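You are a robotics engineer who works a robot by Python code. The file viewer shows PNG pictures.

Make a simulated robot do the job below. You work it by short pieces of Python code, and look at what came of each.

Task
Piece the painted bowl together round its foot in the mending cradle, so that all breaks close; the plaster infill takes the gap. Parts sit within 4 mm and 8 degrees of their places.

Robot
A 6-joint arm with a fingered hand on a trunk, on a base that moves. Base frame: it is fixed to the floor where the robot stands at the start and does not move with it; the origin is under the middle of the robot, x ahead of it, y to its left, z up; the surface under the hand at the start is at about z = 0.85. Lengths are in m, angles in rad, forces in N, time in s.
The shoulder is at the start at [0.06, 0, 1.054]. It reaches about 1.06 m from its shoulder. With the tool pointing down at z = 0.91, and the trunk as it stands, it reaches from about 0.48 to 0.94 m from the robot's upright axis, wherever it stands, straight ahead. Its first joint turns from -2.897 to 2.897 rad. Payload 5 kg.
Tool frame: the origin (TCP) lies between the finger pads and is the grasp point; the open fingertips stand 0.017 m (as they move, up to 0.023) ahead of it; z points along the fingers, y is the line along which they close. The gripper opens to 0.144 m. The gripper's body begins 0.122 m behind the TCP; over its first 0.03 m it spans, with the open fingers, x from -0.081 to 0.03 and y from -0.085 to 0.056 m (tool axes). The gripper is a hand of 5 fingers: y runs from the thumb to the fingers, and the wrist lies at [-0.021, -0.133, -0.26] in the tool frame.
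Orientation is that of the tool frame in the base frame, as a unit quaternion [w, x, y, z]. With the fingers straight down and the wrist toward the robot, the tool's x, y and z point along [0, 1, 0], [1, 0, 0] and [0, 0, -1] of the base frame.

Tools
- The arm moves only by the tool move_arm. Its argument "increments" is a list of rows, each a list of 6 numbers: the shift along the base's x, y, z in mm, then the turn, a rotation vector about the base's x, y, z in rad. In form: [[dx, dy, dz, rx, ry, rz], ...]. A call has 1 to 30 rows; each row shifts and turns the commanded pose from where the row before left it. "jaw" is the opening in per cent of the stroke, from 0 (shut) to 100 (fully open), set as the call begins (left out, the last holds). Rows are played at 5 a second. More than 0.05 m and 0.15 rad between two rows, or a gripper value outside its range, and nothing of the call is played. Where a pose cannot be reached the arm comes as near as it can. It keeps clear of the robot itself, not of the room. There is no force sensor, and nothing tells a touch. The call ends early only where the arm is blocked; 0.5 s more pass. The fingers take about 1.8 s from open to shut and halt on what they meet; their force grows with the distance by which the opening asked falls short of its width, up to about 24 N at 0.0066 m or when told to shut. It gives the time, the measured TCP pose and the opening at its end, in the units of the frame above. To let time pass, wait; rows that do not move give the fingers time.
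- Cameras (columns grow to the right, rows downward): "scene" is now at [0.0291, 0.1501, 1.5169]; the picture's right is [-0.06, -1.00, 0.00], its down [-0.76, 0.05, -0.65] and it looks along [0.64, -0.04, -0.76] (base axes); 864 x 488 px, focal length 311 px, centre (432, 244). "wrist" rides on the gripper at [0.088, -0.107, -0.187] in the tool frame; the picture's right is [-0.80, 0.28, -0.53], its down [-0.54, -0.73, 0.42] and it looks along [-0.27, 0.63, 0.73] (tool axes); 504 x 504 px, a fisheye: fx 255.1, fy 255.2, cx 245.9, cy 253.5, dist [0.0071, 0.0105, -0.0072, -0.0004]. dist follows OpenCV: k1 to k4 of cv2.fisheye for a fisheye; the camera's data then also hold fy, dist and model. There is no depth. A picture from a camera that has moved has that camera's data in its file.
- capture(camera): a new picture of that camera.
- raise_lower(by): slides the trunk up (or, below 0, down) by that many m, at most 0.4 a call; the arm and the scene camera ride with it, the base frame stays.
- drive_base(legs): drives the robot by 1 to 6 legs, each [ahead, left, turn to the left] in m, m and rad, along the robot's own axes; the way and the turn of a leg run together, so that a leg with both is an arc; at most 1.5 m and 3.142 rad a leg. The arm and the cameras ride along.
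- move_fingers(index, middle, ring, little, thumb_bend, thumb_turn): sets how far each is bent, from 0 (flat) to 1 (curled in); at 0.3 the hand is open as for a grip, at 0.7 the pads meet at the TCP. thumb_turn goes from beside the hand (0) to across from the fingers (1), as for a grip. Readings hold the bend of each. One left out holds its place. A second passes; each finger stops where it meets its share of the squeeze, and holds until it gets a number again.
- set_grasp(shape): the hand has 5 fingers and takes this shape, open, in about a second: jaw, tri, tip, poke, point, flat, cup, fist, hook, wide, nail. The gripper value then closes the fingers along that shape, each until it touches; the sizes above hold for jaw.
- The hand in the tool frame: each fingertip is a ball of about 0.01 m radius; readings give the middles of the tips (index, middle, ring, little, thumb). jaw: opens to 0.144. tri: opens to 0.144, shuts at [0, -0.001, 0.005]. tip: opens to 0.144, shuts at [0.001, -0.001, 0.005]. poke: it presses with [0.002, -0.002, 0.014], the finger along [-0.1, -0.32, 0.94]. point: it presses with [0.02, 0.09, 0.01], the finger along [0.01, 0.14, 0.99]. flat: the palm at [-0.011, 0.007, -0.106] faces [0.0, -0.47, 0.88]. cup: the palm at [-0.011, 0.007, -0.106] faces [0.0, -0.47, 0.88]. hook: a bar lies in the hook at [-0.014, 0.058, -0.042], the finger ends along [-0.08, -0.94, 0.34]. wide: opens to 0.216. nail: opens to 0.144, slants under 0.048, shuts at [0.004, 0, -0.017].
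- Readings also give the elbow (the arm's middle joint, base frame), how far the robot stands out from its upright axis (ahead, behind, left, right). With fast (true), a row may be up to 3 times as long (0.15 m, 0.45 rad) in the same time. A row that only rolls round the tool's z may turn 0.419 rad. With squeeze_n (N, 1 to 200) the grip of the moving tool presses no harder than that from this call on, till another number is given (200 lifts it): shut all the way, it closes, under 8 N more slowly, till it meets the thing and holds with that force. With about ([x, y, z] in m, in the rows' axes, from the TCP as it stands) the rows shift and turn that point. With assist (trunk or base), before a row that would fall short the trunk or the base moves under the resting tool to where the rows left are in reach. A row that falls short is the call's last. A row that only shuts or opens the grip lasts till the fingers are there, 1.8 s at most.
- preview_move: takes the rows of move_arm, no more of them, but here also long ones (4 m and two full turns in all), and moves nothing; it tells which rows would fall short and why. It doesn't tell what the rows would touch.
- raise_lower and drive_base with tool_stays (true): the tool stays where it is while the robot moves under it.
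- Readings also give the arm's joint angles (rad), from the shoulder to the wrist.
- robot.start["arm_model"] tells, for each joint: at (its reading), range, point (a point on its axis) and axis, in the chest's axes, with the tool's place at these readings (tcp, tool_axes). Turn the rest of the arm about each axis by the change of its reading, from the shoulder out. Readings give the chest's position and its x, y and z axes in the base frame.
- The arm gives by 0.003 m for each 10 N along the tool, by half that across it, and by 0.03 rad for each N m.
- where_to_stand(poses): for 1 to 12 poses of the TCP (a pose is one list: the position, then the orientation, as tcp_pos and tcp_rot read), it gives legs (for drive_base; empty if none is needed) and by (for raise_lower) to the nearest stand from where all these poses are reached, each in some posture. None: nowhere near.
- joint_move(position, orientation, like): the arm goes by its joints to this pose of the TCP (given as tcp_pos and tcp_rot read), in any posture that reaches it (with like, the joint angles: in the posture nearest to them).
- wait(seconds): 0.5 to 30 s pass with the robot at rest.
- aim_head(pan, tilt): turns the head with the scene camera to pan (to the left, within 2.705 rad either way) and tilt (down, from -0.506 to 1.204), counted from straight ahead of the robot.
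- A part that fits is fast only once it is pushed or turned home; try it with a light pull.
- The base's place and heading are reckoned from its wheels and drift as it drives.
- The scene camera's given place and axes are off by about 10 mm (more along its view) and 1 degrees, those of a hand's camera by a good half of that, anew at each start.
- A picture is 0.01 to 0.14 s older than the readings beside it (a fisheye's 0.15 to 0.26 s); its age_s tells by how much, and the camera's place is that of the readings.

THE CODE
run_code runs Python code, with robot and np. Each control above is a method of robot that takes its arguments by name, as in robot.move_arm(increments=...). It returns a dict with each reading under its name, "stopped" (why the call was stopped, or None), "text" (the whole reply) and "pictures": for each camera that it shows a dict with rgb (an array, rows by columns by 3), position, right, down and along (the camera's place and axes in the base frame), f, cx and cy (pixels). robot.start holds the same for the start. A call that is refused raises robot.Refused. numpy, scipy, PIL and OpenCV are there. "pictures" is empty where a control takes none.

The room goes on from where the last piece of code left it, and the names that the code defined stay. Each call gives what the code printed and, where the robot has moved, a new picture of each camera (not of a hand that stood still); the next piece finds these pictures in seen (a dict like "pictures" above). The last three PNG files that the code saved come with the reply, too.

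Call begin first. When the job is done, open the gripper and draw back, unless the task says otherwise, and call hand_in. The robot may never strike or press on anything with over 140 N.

Request:
begin()

```text
The code runs in /workdir/runs/start0.
time: 0.0
tcp_pos: [0.4747, -0.2134, 1.1122]
tcp_rot: [0.0, 0.707, 0.707, -0.001]
gripper_width: 0.144
shape: jaw
bend: [0.3, 0.3, 0.3, 0.3, 0.3, 0.97]
fingertips: [[0.009, 0.0809, 0.0051], [-0.0162, 0.0817, 0.0059], [-0.0387, 0.084, -0.0004], [-0.0608, 0.08, -0.0254], [0.0002, -0.0829, 0.0027]]
joint angles: [0.696, -0.237, 0.0, 1.984, 0.206, 1.093, -1.197]
elbow: [0.0243, 0.0282, 1.4077]
trunk travel left (down, up): [-0.463, 0.127]
robot x, y, heading: [0.0045, -0.003, 0.002]
stands out: [0.582, 0.319, 0.319, 0.319]
chest position: [0.0004, -0.0001, 1.0527]
chest axes: [[1.0, 0.0, -0.0003], [0.0, 1.0, 0.0], [0.0003, 0.0, 1.0]]
head pan, tilt: [-0.065, 0.867]
at 0 s; pictures: scene, wrist
```

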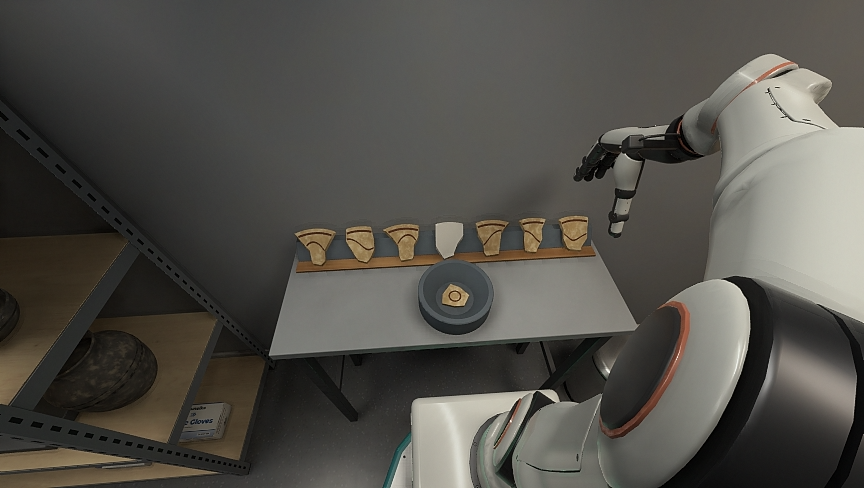

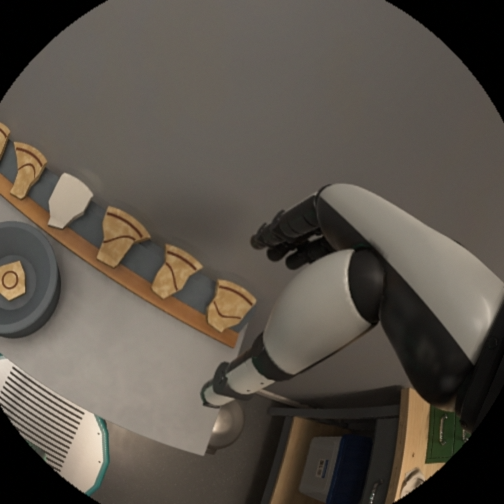

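```python
import json
from PIL import Image
s=robot.start
for k,v in s.items():
    if k!='pictures': print(k, v if k!='text' else '')
for c,p in s['pictures'].items():
    print(c,{k:v for k,v in p.items() if k!='rgb'})
im=Image.fromarray(s['pictures']['scene']['rgb'])
im.crop((280,195,620,345)).resize((1700,750),Image.LANCZOS).save('a.png')
im=Image.fromarray(s['pictures']['wrist']['rgb'])
im.crop((0,110,280,360)).resize((1120,1000),Image.LANCZOS).save('b.png')
```

```text
stopped None
text 
time 0.0
tcp_pos [0.4747, -0.2134, 1.1122]
tcp_rot [0.0, 0.707, 0.707, -0.001]
gripper_width 0.144
shape jaw
bend [0.3, 0.3, 0.3, 0.3, 0.3, 0.97]
fingertips [[0.009, 0.0809, 0.0051], [-0.0162, 0.0817, 0.0059], [-0.0387, 0.084, -0.0004], [-0.0608, 0.08, -0.0254], [0.0002, -0.0829, 0.0027]]
joint angles [0.696, -0.237, 0.0, 1.984, 0.206, 1.093, -1.197]
elbow [0.0243, 0.0282, 1.4077]
trunk travel left (down, up) [-0.463, 0.127]
robot x, y, heading [0.0045, -0.003, 0.002]
stands out [0.582, 0.319, 0.319, 0.319]
chest position [0.0004, -0.0001, 1.0527]
chest axes [[1.0, 0.0, -0.0003], [0.0, 1.0, 0.0], [0.0003, 0.0, 1.0]]
head pan, tilt [-0.065, 0.867]
arm_model {'at': [0.69586, -0.23702, 0.0, 1.98426, 0.20525, 1.09275, -1.19817], 'range': [[-2.86234, 2.86234], [-1.46608, 2.05949], [0.0, 0.0], [0.03491, 2.56563], [-2.86234, 2.86234], [-2.86234, 2.86234], [-3.00197, 3.00197]], 'point': [[0.0597, 0.0, -0.1714], [0.0597, 0.0001, 0.0003], [0.0405, 0.016, 0.1034], [0.025, 0.0289, 0.3533], [0.1295, -0.0583, 0.3688], [0.3403, -0.2344, 0.3199], [0.3825, -0.2344, 0.264]], 'axis': [[0.0003, 0.0, -1.0], [0.641, 0.7675, 0.0002], [0.0, 0.0, 0.0], [0.641, 0.7675, 0.0002], [0.7557, -0.6311, -0.1752], [0.9451, 0.3152, 0.0862], [0.6022, -0.0002, -0.7984]], 'slides': [False, False, False, False, False, False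, False], 'tcp': [0.4737, -0.2132, 0.0598], 'tool_axes': [[0.0002, 1.0, -0.0002], [1.0, -0.0002, 0.0004], [0.0004, -0.0002, -1.0]]}
scene {'position': array([0.0291, 0.1501, 1.5169]), 'right': array([-0.0643, -0.9979,  0.    ]), 'down': array([-0.7616,  0.0491, -0.6462]), 'along': array([ 0.6448, -0.0415, -0.7632]), 'f': 311.1, 'cx': 432.0, 'cy': 244.0, 'age_s': 0.095}
wrist {'position': array([ 0.366 , -0.1244,  1.3016]), 'right': array([ 0.2838, -0.7974,  0.5326]), 'down': array([-0.7259, -0.5415, -0.4239]), 'along': array([ 0.6264, -0.2664, -0.7325]), 'f': 255.1, 'cx': 245.9, 'cy': 253.5, 'fy': 255.2, 'dist': array([ 0.0071,  0.0105, -0.0072, -0.0004]), 'model': 'fisheye', 'age_s': 0.213}
at 0 s; pictures: a.png, b.png
```

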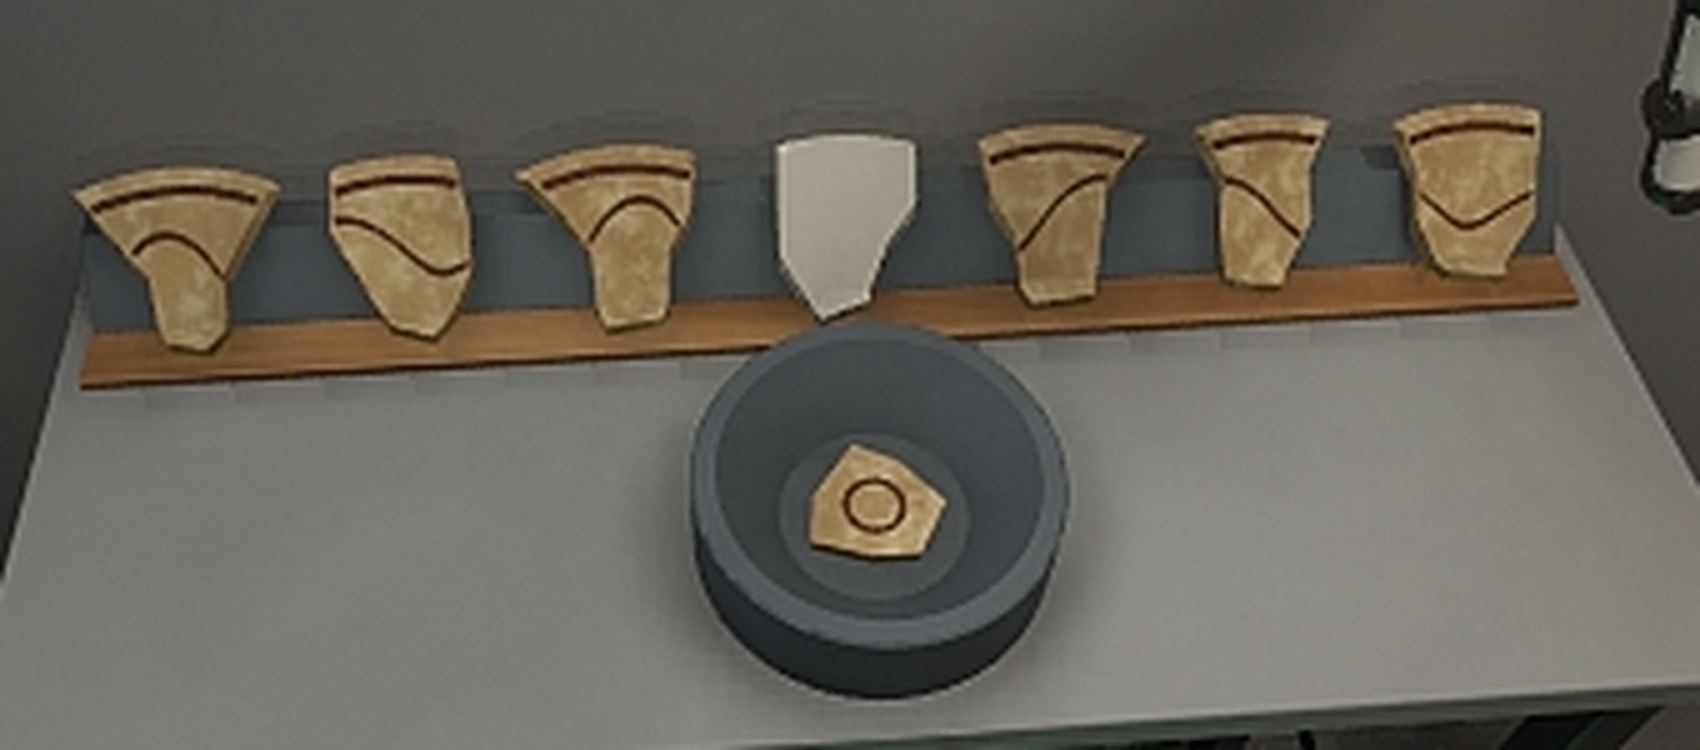

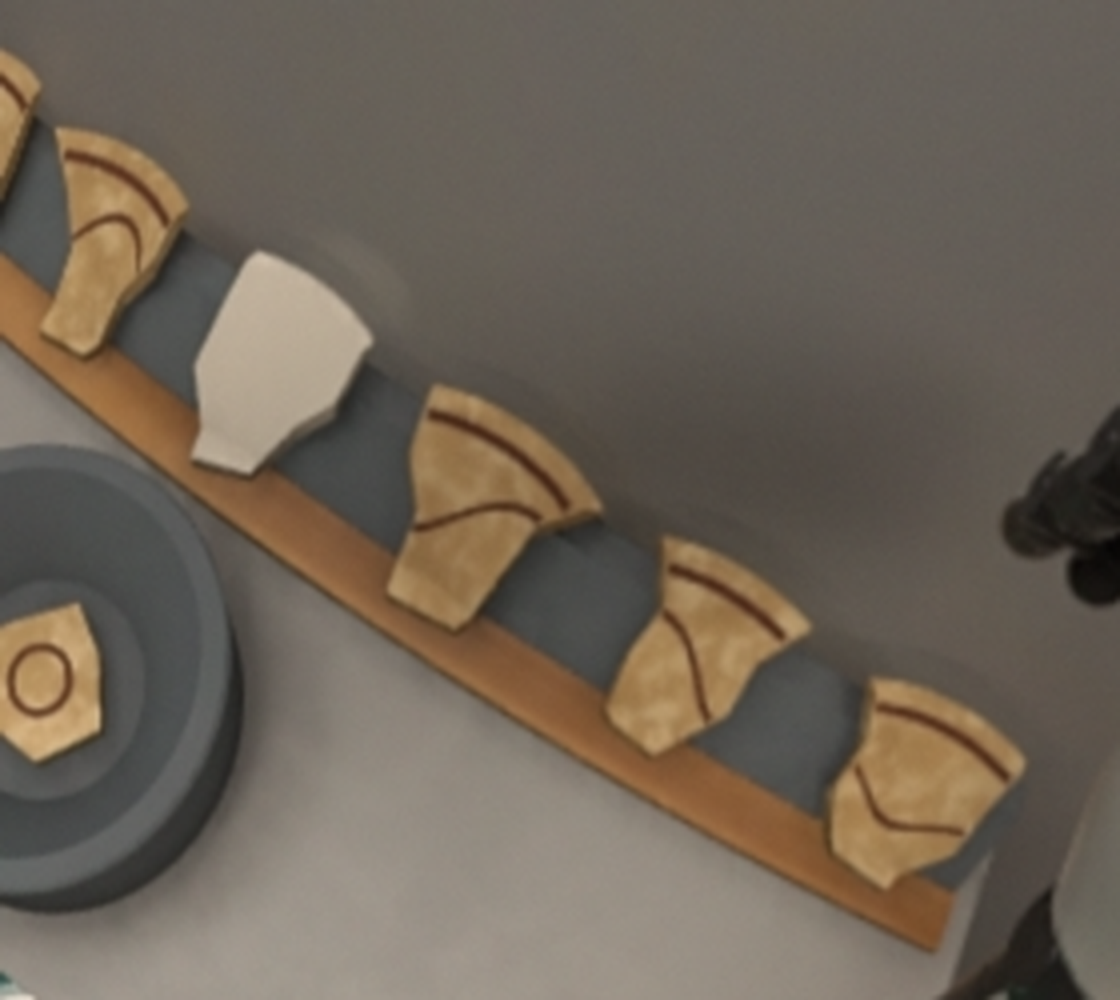

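```python
import time, cv2, pickle
from scipy.spatial.transform import Rotation as Rot
def q2R(q): return Rot.from_quat([q[1],q[2],q[3],q[0]]).as_matrix()
def R2q(R):
    q=Rot.from_matrix(R).as_quat(); return [float(q[3]),float(q[0]),float(q[1]),float(q[2])]
def camR(p): return np.stack([p['right'],p['down'],p['along']],1)
def proj(p,X):
    X=np.atleast_2d(X); Y=(X-p['position'])@camR(p)
    if p.get('model')=='fisheye':
        r=np.hypot(Y[:,0],Y[:,1]); th=np.arctan2(r,Y[:,2]); k=p['dist']
        td=th*(1+k[0]*th**2+k[1]*th**4+k[2]*th**6+k[3]*th**8); s=td/np.maximum(r,1e-12)
        return np.stack([p['cx']+p['f']*Y[:,0]*s,p['cy']+p['fy']*Y[:,1]*s],1)
    return np.stack([p['cx']+p['f']*Y[:,0]/Y[:,2],p['cy']+p['f']*Y[:,1]/Y[:,2]],1)
def ray(p,uv):
    uv=np.atleast_2d(np.array(uv,float))
    if p.get('model')=='fisheye':
        a=(uv[:,0]-p['cx'])/p['f']; b=(uv[:,1]-p['cy'])/p['fy']; td=np.hypot(a,b); k=p['dist']; th=td.copy()
        for i in range(12): th=td/(1+k[0]*th**2+k[1]*th**4+k[2]*th**6+k[3]*th**8)
        s=np.sin(th)/np.maximum(td,1e-12); d=np.stack([a*s,b*s,np.cos(th)],1)
    else:
        d=np.stack([(uv[:,0]-p['cx'])/p['f'],(uv[:,1]-p['cy'])/p['f'],np.ones(len(uv))],1); d/=np.linalg.norm(d,axis=1)[:,None]
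    return d@camR(p).T
def onz(p,uv,z):
    d=ray(p,uv); return p['position']+d*((z-p['position'][2])/d[:,2])[:,None]
def tri(obs):
    A=np.zeros((3,3)); b=np.zeros(3)
    for p,uv in obs:
        d=ray(p,uv)[0]; M=np.eye(3)-np.outer(d,d); A+=M; b+=M@p['position']
    X=np.linalg.solve(A,b)
    return X,[float(np.linalg.norm(proj(p,X)[0]-np.array(uv))) for p,uv in obs]
S0=s['pictures']['scene']; W0=s['pictures']['wrist']
sc=lambda x,y:(280+x/5-0.4,195+y/5-0.4); wc=lambda x,y:(x/4-0.375,110+y/4-0.375)
for n,a,b in [('foot',(874,505),(40,680)),('pl tl',(778,142),(260,252)),('pl tr',(915,143),(373,342)),('pl bl',(822,320),(192,460)),('7 tr',(1540,110),(1025,762)),('7 br',(1505,275),(886,888)),('ledge r',(1578,302),(935,952))]:
    print(n,tri([(S0,sc(*a)),(W0,wc(*b))]))
print(onz(S0,[(270,358),(637,329),(590,238),(298,245)],0.85))
```

```text
foot (array([0.4068215 , 0.07361127, 0.87906966]), [0.5122094961805118, 0.7710233023324916])
pl tl (array([0.59614324, 0.10626057, 0.93476825]), [1.236176397703097, 1.8984883884099082])
pl tr (array([0.59429462, 0.0345877 , 0.93154025]), [1.3598530380805216, 2.1447896885211635])
pl bl (array([0.52682893, 0.08779176, 0.8698844 ]), [1.0438567355346038, 1.5652048636740012])
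7 tr (array([ 0.61929653, -0.32385253,  0.90396483]), [0.3189371484252197, 0.39802751498186706])
7 br (array([ 0.54903303, -0.30009985,  0.84526152]), [0.6978670985111155, 0.8705924748248013])
ledge r (array([ 0.53345922, -0.33992182,  0.83737448]), [1.1714088486976089, 1.3881719266790338])
[[ 0.29532869  0.48097197  0.85      ]
 [ 0.30894526 -0.33647451  0.85      ]
 [ 0.58593187 -0.33781863  0.85      ]
 [ 0.61301251  0.48864309  0.85      ]]
at 0 s; pictures: none, as the robot has not moved
```

```python
from scipy.optimize import least_squares
np.set_printoptions(precision=4,suppress=True,linewidth=160)
AM=s['arm_model']; AT=np.array(AM['at']); AP=np.array(AM['point']); AX=np.array(AM['axis']); RG=np.array(AM['range'])
JI=[0,1,3,4,5,6]
def fk(q,full=False):
    R=np.eye(3); t=np.zeros(3); pts=[]
    for i in range(7):
        pts.append(R@AP[i]+t)
        if i==2: continue
        Ri=Rot.from_rotvec(AX[i]/np.linalg.norm(AX[i])*(q[i]-AT[i])).as_matrix()
        t=t+R@(AP[i]-Ri@AP[i]); R=R@Ri
    out=(R@np.array(AM['tcp'])+t, R@np.array(AM['tool_axes']).T)
    return out+(np.array(pts),) if full else out
last=s
LOG=[]
def upd(r):
    global last
    last=r
    if r.get('stopped'): print('STOPPED',r['stopped'])
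    return r
def pose(): return np.array(last['tcp_pos']),q2R(last['tcp_rot'])
def rows_to(p0,R0,p1,R1,step=0.03,astep=0.1):
    dv=Rot.from_matrix(R1@R0.T).as_rotvec(); dp=np.array(p1)-p0
    n=int(max(1,np.ceil(np.linalg.norm(dp)/step),np.ceil(np.linalg.norm(dv)/astep)))
    return [[*map(float,dp*1000/n),*map(float,dv/n)]]*n
def goto(p1,R1=None,step=0.03,astep=0.1,**kw):
    p0,R0=pose()
    if R1 is None: R1=R0
    rows=rows_to(p0,R0,p1,R1,step,astep)
    while rows:
        r=upd(robot.move_arm(increments=rows[:30],**kw)); rows=rows[30:]
        if r.get('stopped'): break
    p,R=pose(); e=np.linalg.norm(p-p1); ea=Rot.from_matrix(R1@R.T).magnitude()
    if e>0.003 or ea>0.02: print('goto err',p-p1,ea, r['text'][:300])
    return r
VIEWS=[]
def snap(cam='wrist',tag=''):
    r=robot.capture(camera=cam); p=dict(r['pictures'][cam]); p['cam']=cam; p['tag']=tag
    rr=r if 'tcp_pos' in r else last
    p['tp']=np.array(rr['tcp_pos']); p['tR']=q2R(rr['tcp_rot']); p['q']=rr['joint angles']; p['tips']=rr.get('fingertips'); p['chest']=rr['chest position']; p['base']=rr['robot x, y, heading']
    VIEWS.append(p); return p
R0=np.array([[0,1,0],[1,0,0],[0,0,-1.]])
p0,Rc=pose()
print(robot.preview_move(increments=rows_to(p0,Rc,[0.47,-0.21,1.04],R0,1,1)+[[0,150,0,0,0,0]]*4)['text'])
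r=robot.capture(camera='wrist'); print(r.keys()); print(r['text'])
```

```text
every row is in reach
fingertips at the last pose, as now bent (base frame): [[0.55, 0.399, 1.036], [0.551, 0.374, 1.035], [0.552, 0.351, 1.041], [0.549, 0.329, 1.067], [0.386, 0.39, 1.038]]
dict_keys(['stopped', 'text', 'taken', 'pictures'])
taken
at 0 s; pictures: scene, wrist
```

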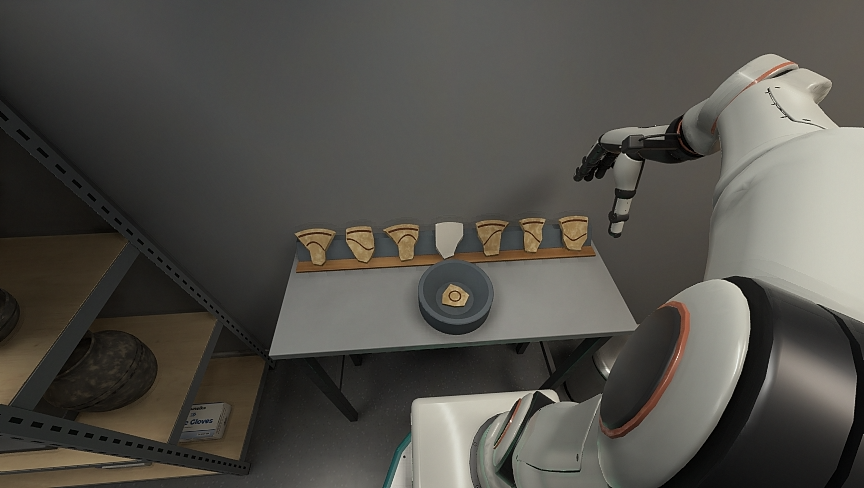

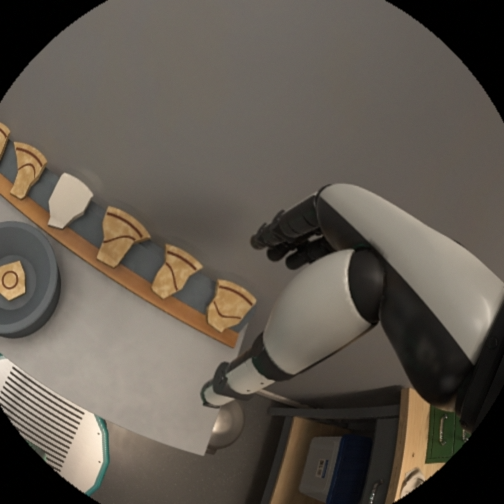

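```python
snap('scene','s0'); snap('wrist','w0')
for y in [-0.28,-0.14,0.0,0.14,0.26]:
    r=goto([0.47,y,1.03],R0); p=snap('wrist','surv')
    print(r['tcp_pos'],r['tcp_rot'],r['joint angles'],r['chest position'],r['robot x, y, heading'], fk(r['joint angles'])[0]+r['chest position'])
print(r['text'])
ims=[v['rgb'] for v in VIEWS[1:7]]
Image.fromarray(np.vstack([np.hstack(ims[:3]),np.hstack(ims[3:])])).save('a.png')
```

```text
goto err [-0.0015 -0.0021  0.0031] 0.002000301401451839 time: 1.9
tcp_pos: [0.4685, -0.2821, 1.0331]
tcp_rot: [0.0, 0.707, 0.707, -0.001]
gripper_width: 0.144
shape: jaw
bend: [0.3, 0.3, 0.3, 0.3, 0.3, 0.97]
fingertips: [[0.009, 0.0809, 0.0051], [-0.0162, 0.0817, 0.0059], [-0.0387, 0.084, -0.0004], [-0.0608, 0.08, -0.0254], [0.0002, -0.0829, 0.0027]]
joi
[0.4685, -0.2821, 1.0331] [0.0, 0.707, 0.707, -0.001] [0.831, -0.073, 0.0, 2.025, 0.387, 0.972, -1.447] [0.0005, -0.0003, 1.0527] [0.0045, -0.003, 0.002] [ 0.4688 -0.2805  1.0322]
[0.4697, -0.1389, 1.0284] [0.001, 0.707, 0.707, -0.001] [0.525, -0.328, 0.0, 2.271, 0.29, 0.794, -1.038] [0.0004, 0.0001, 1.0527] [0.0045, -0.003, 0.002] [ 0.4697 -0.1389  1.0276]
goto err [ 0.0021  0.0051 -0.0008] 0.008945563146256837 time: 5.7
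tcp_pos: [0.4721, 0.0051, 1.0292]
tcp_rot: [-0.003, 0.708, 0.706, 0.003]
gripper_width: 0.144
shape: jaw
bend: [0.3, 0.3, 0.3, 0.3, 0.3, 0.97]
fingertips: [[0.009, 0.0809, 0.0051], [-0.0162, 0.0817, 0.0059], [-0.0387, 0.084, -0.0004], [-0.0608, 0.08, -0.0254], [0.0002, -0.0829, 0.0027]]
jo
[0.4721, 0.0051, 1.0292] [-0.003, 0.708, 0.706, 0.003] [0.065, -0.457, 0.0, 2.365, -0.099, 0.684, -0.284] [0.0002, 0.0004, 1.0527] [0.0045, -0.003, 0.002] [0.472  0.0051 1.0292]
goto err [ 0.0019 -0.0018 -0.0021] 0.004687800306224243 time: 7.4
tcp_pos: [0.4719, 0.1382, 1.0279]
tcp_rot: [0.002, 0.707, 0.708, -0.001]
gripper_width: 0.144
shape: jaw
bend: [0.3, 0.3, 0.3, 0.3, 0.3, 0.97]
fingertips: [[0.009, 0.0809, 0.0051], [-0.0162, 0.0817, 0.0059], [-0.0387, 0.084, -0.0004], [-0.0608, 0.08, -0.0254], [0.0002, -0.0829, 0.0027]]
jo
[0.4719, 0.1382, 1.0279] [0.002, 0.707, 0.708, -0.001] [-0.398, -0.386, 0.0, 2.313, -0.597, 0.749, 0.454] [0.0004, 0.0007, 1.0535] [0.0045, -0.003, 0.002] [0.4717 0.1382 1.0301]
goto err [-0.0026  0.0018  0.0023] 0.009382179523094947 time: 8.9
tcp_pos: [0.4674, 0.2618, 1.0323]
tcp_rot: [0.004, 0.706, 0.708, -0.002]
gripper_width: 0.144
shape: jaw
bend: [0.3, 0.3, 0.3, 0.3, 0.3, 0.97]
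fingertips: [[0.009, 0.0809, 0.0051], [-0.0162, 0.0817, 0.0059], [-0.0387, 0.084, -0.0004], [-0.0612, 0.0795, -0.0266], [0.0002, -0.0829, 0.0027]]

[0.4674, 0.2618, 1.0323] [0.004, 0.706, 0.708, -0.002] [-0.726, -0.199, 0.0, 2.145, -0.853, 0.911, 0.834] [0.0005, 0.0011, 1.0535] [0.0045, -0.003, 0.002] [0.4669 0.2628 1.0347]
time: 8.9
tcp_pos: [0.4674, 0.2618, 1.0323]
tcp_rot: [0.004, 0.706, 0.708, -0.002]
gripper_width: 0.144
shape: jaw
bend: [0.3, 0.3, 0.3, 0.3, 0.3, 0.97]
fingertips: [[0.009, 0.0809, 0.0051], [-0.0162, 0.0817, 0.0059], [-0.0387, 0.084, -0.0004], [-0.0612, 0.0795, -0.0266], [0.0002, -0.0829, 0.0027]]
joint angles: [-0.726, -0.199, 0.0, 2.145, -0.853, 0.911, 0.834]
elbow: [0.0364, -0.0184, 1.4084]
joints allow a turn about the tool's z of: [3.316, -0.349]
trunk travel left (down, up): [-0.463, 0.127]
robot x, y, heading: [0.0045, -0.003, 0.002]
stands out: [0.574, 0.319, 0.369, 0.319]
chest position: [0.0005, 0.0011, 1.0535]
chest axes: [[1.0, -0.0001, -0.0003], [0.0001, 1.0, -0.001], [0.0003, 0.001, 1.0]]
head pan, tilt: [-0.065, 0.867]
at 9 s; pictures: scene, wrist, a.png
```

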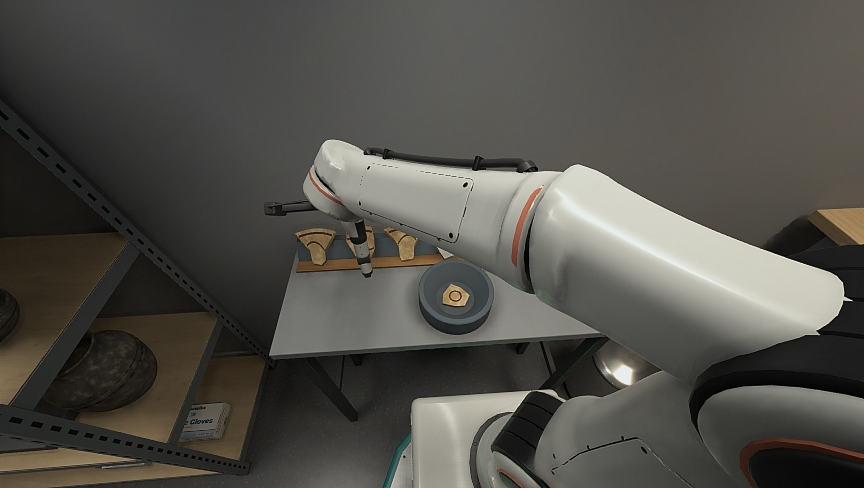

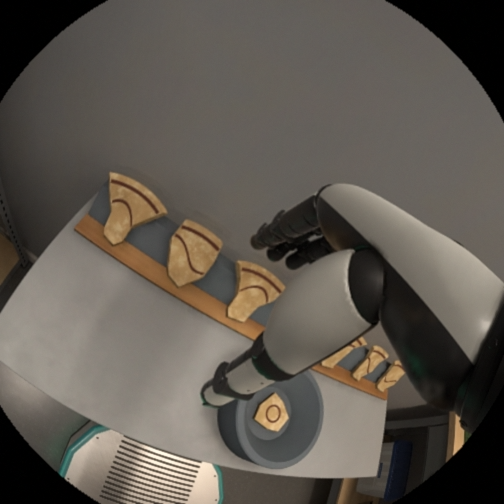

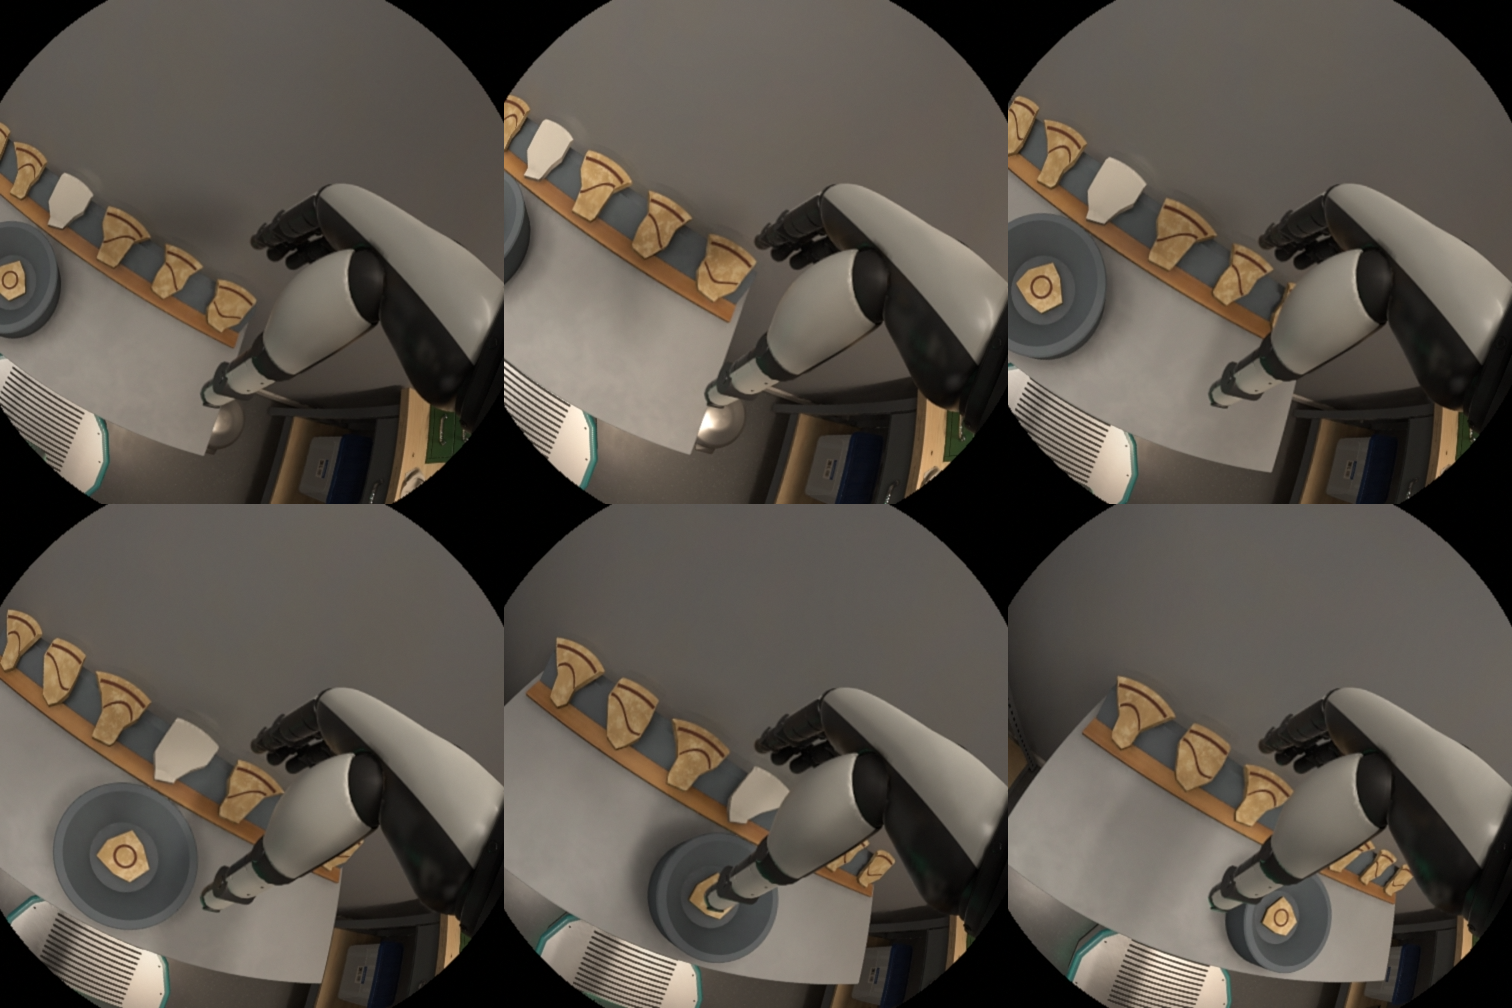

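```python
r=upd(robot.wait(seconds=1.0)); print(r['tcp_pos'],r['tcp_rot'])
def enh(a,g=0.6): return (255*(a/255.)**g).astype(np.uint8)
def crop(p,box,k,g=1.0,grid=0):
    a=p['rgb'] if isinstance(p,dict) else p
    im=Image.fromarray(enh(a,g)).crop(box).resize(((box[2]-box[0])*k,(box[3]-box[1])*k),Image.BICUBIC)
    return im
crop(S0,(220,200,680,440),4,0.55).save('a.png')
crop(VIEWS[2],(150,220,450,504),4,0.55).save('b.png')
crop(VIEWS[6],(0,130,260,400),4,0.55).save('c.png')
```

```text
[0.467, 0.262, 1.0319] [0.001, 0.706, 0.708, 0.002]
at 10 s; pictures: scene, wrist, a.png, b.png, c.png
```

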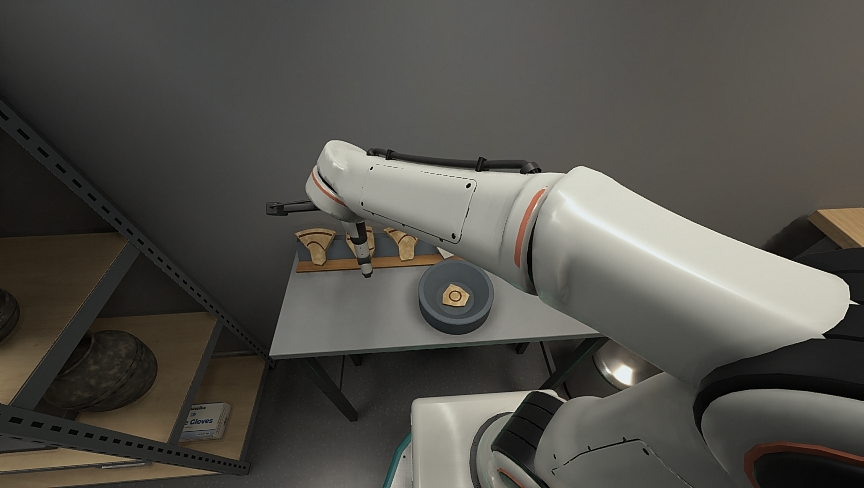

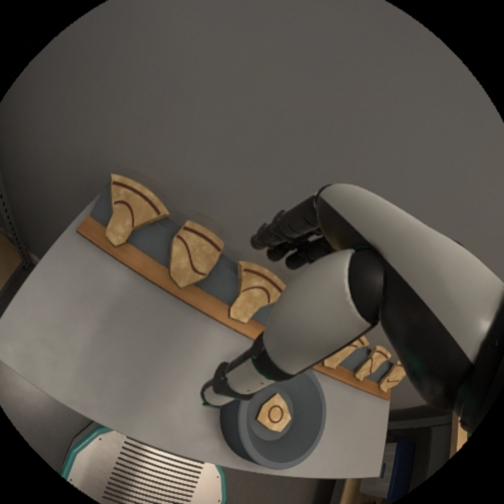

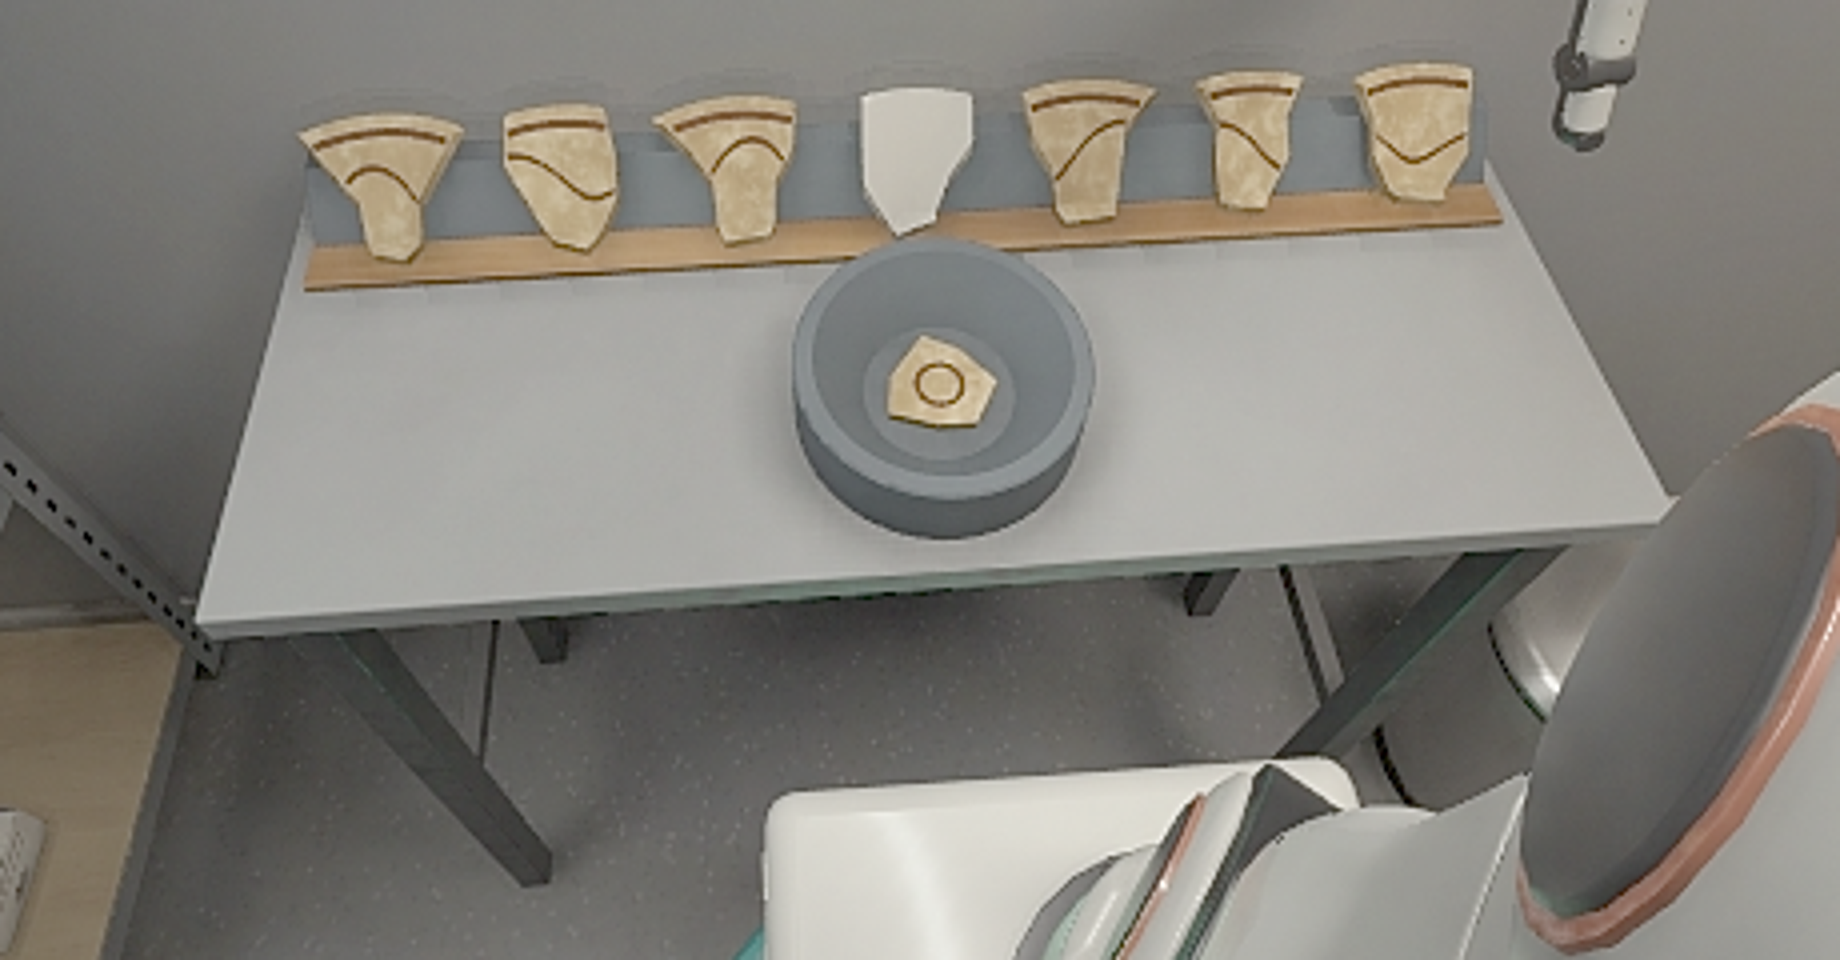

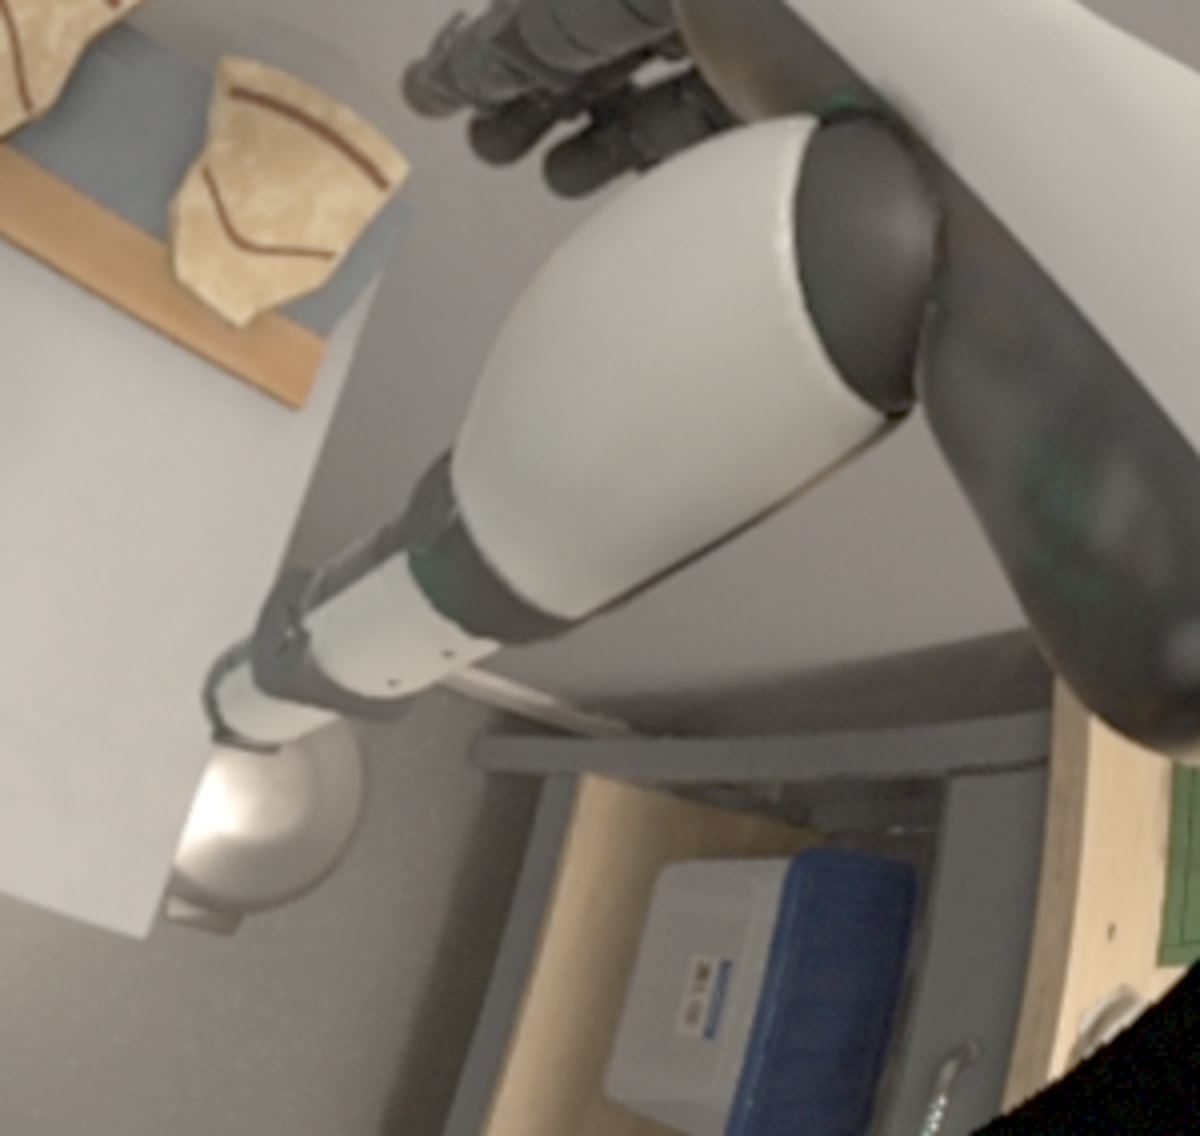

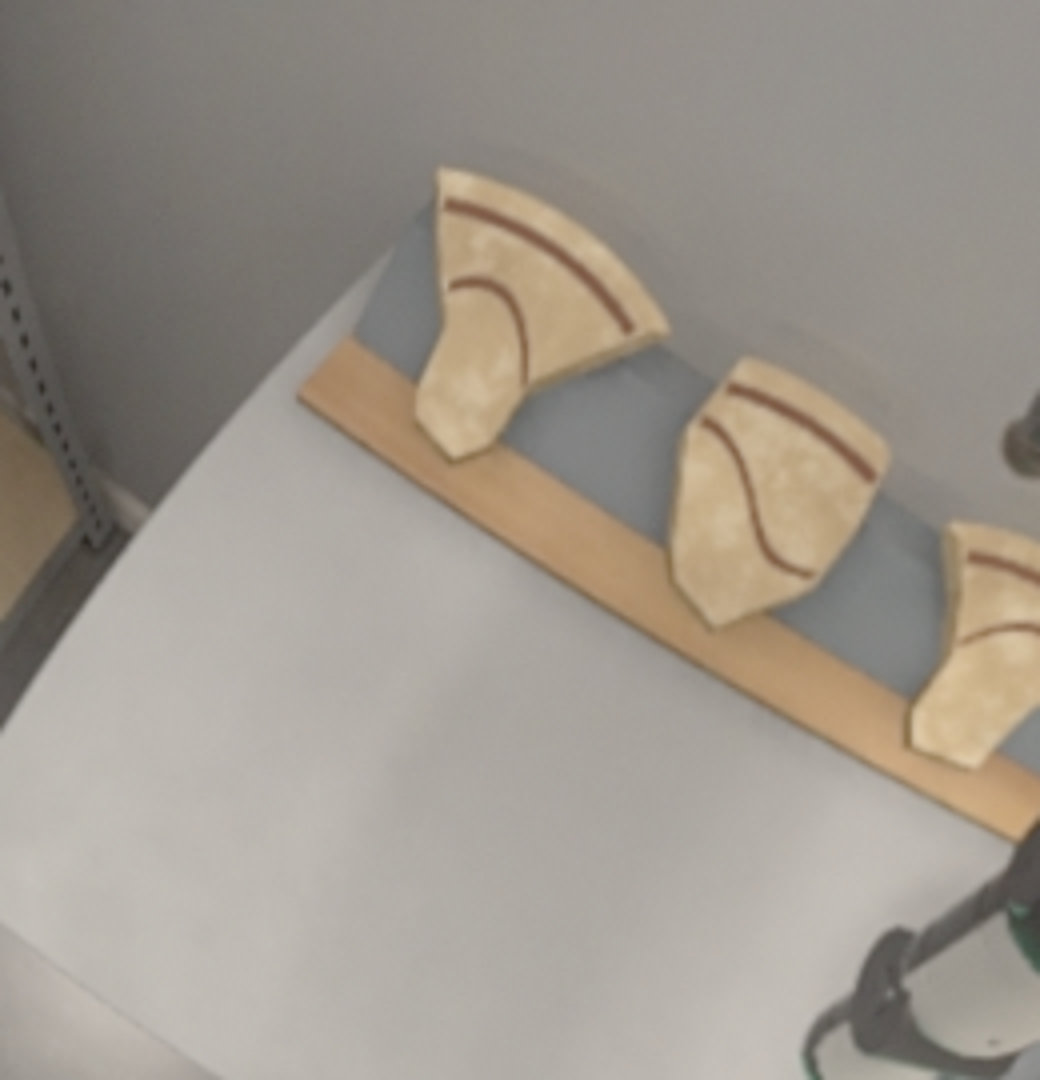

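```python
print('legs',onz(S0,[(220+553/4,200+662/4),(220+1198/4,200+615/4),(220+535/4,200+885/4),(220+205/4,200+678/4)],0))
print('skirt top scene',onz(S0,[(220+20/4,200+612/4),(220+110/4,200+608/4)],0.08),onz(S0,[(220+20/4,200+612/4)],0.1))
print('skirt w2 bottom',onz(VIEWS[2],[(150+445/4,220+692/4),(150+580/4,220+735/4)],0))
print('skirt w2 top',onz(VIEWS[2],[(150+480/4,220+672/4),(150+630/4,220+728/4)],0.08))
print('skirt w6',onz(VIEWS[6],[(132/4,130+530/4)],0),onz(VIEWS[6],[(142/4,130+510/4)],0.08))
print('table',onz(VIEWS[6],[(390/4,130+252/4),(300/4,130+335/4),(10/4,130+720/4)],0.85))
print('table',onz(VIEWS[2],[(150+388/4,220+270/4),(150+143/4,220+938/4)],0.85))
```

```text
legs [[ 0.5707  0.4701  0.    ]
 [ 0.577  -0.3164  0.    ]
 [ 0.3335  0.4685  0.    ]
 [ 0.5784  0.8819  0.    ]]
skirt top scene [[0.64   1.0789 0.08  ]
 [0.6381 0.9756 0.08  ]] [[0.6315 1.066  0.1   ]]
skirt w2 bottom [[ 0.6233 -1.0242  0.    ]
 [ 0.6321 -1.2894  0.    ]]
skirt w2 top [[ 0.6501 -1.0156  0.08  ]
 [ 0.6497 -1.3132  0.08  ]]
skirt w6 [[0.6195 0.8656 0.    ]] [[0.628  0.8377 0.08  ]]
table [[0.6012 0.5052 0.85  ]
 [0.5436 0.5078 0.85  ]
 [0.3564 0.503  0.85  ]]
table [[ 0.6114 -0.3535  0.85  ]
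 [ 0.3052 -0.3532  0.85  ]]
at 10 s; pictures: none, as the robot has not moved
```

```python
def ik(p,R,q0=None,chest=None):
    q0=np.array(last['joint angles'] if q0 is None else q0,float); c=np.array(last['chest position'] if chest is None else chest)
    def f(x):
        q=np.zeros(7); q[JI]=x; pp,RR=fk(q)
        return np.r_[(pp+c-p)*3,Rot.from_matrix(RR@R.T).as_rotvec()]
    lo=RG[JI,0]+0.02; hi=RG[JI,1]-0.02
    r=least_squares(f,np.clip(q0[JI],lo+1e-4,hi-1e-4),bounds=(lo,hi),max_nfev=60)
    q=np.zeros(7); q[JI]=r.x
    return q,float(np.linalg.norm(r.fun))
def Rx(a): return Rot.from_euler('x',a,degrees=True).as_matrix()
def Ry(a): return Rot.from_euler('y',a,degrees=True).as_matrix()
def Rz(a): return Rot.from_euler('z',a,degrees=True).as_matrix()
def wait(t=0.6): return upd(robot.wait(seconds=t))
r=goto([0.45,-0.1,1.12],R0); r=goto([0.45,-0.15,1.2],R0); wait()
print(last['tcp_pos'],last['joint angles'])
ims=[]
for sh in ['tip','nail','tri']:
    r=upd(robot.set_grasp(shape=sh))
    for j in [100,40,25,10,0]:
        r=upd(robot.move_arm(increments=[[0,0,0,0,0,0]],jaw=j))
        print(sh,j,r['gripper_width'],r['bend'],r['fingertips'],r['tcp_pos'])
        if j in (25,0):
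            a=snap('scene','hand'+sh+str(j)); b=snap('wrist','hand'+sh+str(j))
            ims.append(np.hstack([np.array(crop(a,(500,30,752,240),2,0.7)),np.array(crop(b,(170,190,422,400),2,0.7))]))
Image.fromarray(np.hstack([np.vstack(ims[0::2]),np.vstack(ims[1::2])])).save('a.png')
```

```text
goto err [ 0.0028 -0.002  -0.0009] 0.0048997095966994255 time: 12.9
tcp_pos: [0.4528, -0.102, 1.1191]
tcp_rot: [-0.002, 0.708, 0.706, 0.0]
gripper_width: 0.1441
shape: jaw
bend: [0.3, 0.3, 0.3, 0.3, 0.3, 0.97]
fingertips: [[0.009, 0.0809, 0.0051], [-0.0162, 0.0817, 0.0059], [-0.0387, 0.084, -0.0004], [-0.0612, 0.0795, -0.0266], [0.0002, -0.0829, 0.0027]]

[0.4497, -0.1507, 1.2012] [0.588, -0.387, 0.0, 1.894, 0.012, 1.307, -1.03]
tip 100 0.1398 [0.32, 0.93, 0.95, 0.96, 0.32, 0.97] [[0.0002, 0.0754, 0.0056], [-0.0132, -0.0055, -0.0664], [-0.0355, -0.0104, -0.0782], [-0.0518, -0.0121, -0.0864], [0.0002, -0.0829, 0.0027]] [0.4497, -0.1507, 1.2012]
tip 40 0.0567 [0.54, 0.93, 0.95, 0.96, 0.55, 1.0] [[0.0007, 0.0387, 0.0059], [-0.0132, -0.0055, -0.0664], [-0.0355, -0.0104, -0.0782], [-0.0519, -0.0118, -0.0873], [0.0003, -0.0401, 0.0038]] [0.4496, -0.1507, 1.2012]
tip 25 0.0363 [0.6, 0.93, 0.95, 0.96, 0.6, 1.0] [[-0.0004, 0.0275, 0.0063], [-0.0122, -0.0051, -0.0673], [-0.0355, -0.0104, -0.0782], [-0.0522, -0.0111, -0.0872], [-0.0001, -0.0292, 0.0038]] [0.4497, -0.1507, 1.2012]
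tip 10 0.0134 [0.67, 0.93, 0.95, 0.96, 0.66, 1.0] [[0.001, 0.0155, 0.0047], [-0.0123, -0.0049, -0.0661], [-0.0355, -0.0096, -0.0794], [-0.0524, -0.012, -0.0879], [-0.0003, -0.0168, 0.0037]] [0.4497, -0.1507, 1.2012]
tip 0 0.0 [0.7, 0.94, 0.96, 0.97, 0.7, 1.0] [[0.0021, 0.0085, 0.006], [-0.0121, -0.0048, -0.0693], [-0.0359, -0.0111, -0.0809], [-0.0528, -0.011, -0.0905], [0.0004, -0.0083, 0.0035]] [0.4496, -0.1507, 1.2012]
nail 100 0.1295 [0.31, 0.93, 0.95, 0.96, 0.34, 0.98] [[0.0004, 0.0806, 0.0022], [-0.0121, -0.0064, -0.0668], [-0.036, -0.0097, -0.0785], [-0.0525, -0.0112, -0.0875], [0.0, -0.083, 0.0027]] [0.4496, -0.1507, 1.2012]
nail 40 0.0595 [0.63, 0.94, 0.96, 0.97, 0.48, 1.0] [[0.0008, 0.0336, -0.0078], [-0.012, -0.0059, -0.0694], [-0.0361, -0.0102, -0.0797], [-0.0514, -0.0113, -0.0889], [0.0, -0.036, -0.0064]] [0.4496, -0.1507, 1.2012]
nail 25 0.0352 [0.71, 0.93, 0.95, 0.96, 0.48, 1.0] [[0.0026, 0.0276, -0.0152], [-0.0127, -0.0061, -0.0673], [-0.0352, -0.0104, -0.0792], [-0.0525, -0.0114, -0.0882], [0.0029, -0.0289, -0.0175]] [0.4496, -0.1507, 1.2012]
nail 10 0.0148 [0.73, 0.93, 0.95, 0.96, 0.51, 1.0] [[0.0042, 0.016, -0.0158], [-0.0127, -0.0046, -0.068], [-0.0361, -0.01, -0.0795], [-0.0521, -0.0107, -0.0889], [0.0035, -0.019, -0.0188]] [0.4496, -0.1507, 1.2012]
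nail 0 0.0 [0.75, 0.93, 0.95, 0.96, 0.57, 1.0] [[0.0059, 0.0082, -0.0142], [-0.0122, -0.0042, -0.0667], [-0.0352, -0.0104, -0.0782], [-0.0504, -0.0122, -0.0879], [0.0026, -0.01, -0.0176]] [0.4496, -0.1507, 1.2012]
tri 100 0.1354 [0.31, 0.3, 0.95, 0.96, 0.34, 0.97] [[0.0117, 0.0779, 0.0058], [-0.013, 0.0824, 0.0048], [-0.0355, -0.0099, -0.0783], [-0.0515, -0.0108, -0.0885], [0.0011, -0.0828, 0.003]] [0.4497, -0.1507, 1.2012]
tri 40 0.0554 [0.54, 0.54, 0.95, 0.96, 0.55, 1.0] [[0.0125, 0.0397, 0.0054], [-0.0115, 0.0382, 0.0068], [-0.0355, -0.0099, -0.0783], [-0.0515, -0.0108, -0.0885], [0.0, -0.0387, 0.005]] [0.4497, -0.1507, 1.2012]
tri 25 0.0353 [0.59, 0.61, 0.95, 0.96, 0.6, 1.0] [[0.0116, 0.0285, 0.0056], [-0.0116, 0.0269, 0.0049], [-0.0351, -0.0098, -0.0781], [-0.0521, -0.0113, -0.0869], [-0.0004, -0.0292, 0.0037]] [0.4496, -0.1507, 1.2012]
tri 10 0.0138 [0.66, 0.66, 0.95, 0.96, 0.66, 1.0] [[0.0136, 0.0177, 0.006], [-0.0123, 0.0172, 0.0057], [-0.0348, -0.01, -0.0794], [-0.0523, -0.0121, -0.0879], [-0.0003, -0.0179, 0.0046]] [0.4497, -0.1507, 1.2012]
tri 0 0.0 [0.71, 0.71, 0.96, 0.97, 0.7, 1.0] [[0.0133, 0.0044, 0.0058], [-0.0121, 0.0057, 0.0056], [-0.0346, -0.0091, -0.0806], [-0.0505, -0.0112, -0.0891], [0.0007, -0.0078, 0.0023]] [0.4496, -0.1507, 1.2012]
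at 38 s; pictures: scene, wrist
```

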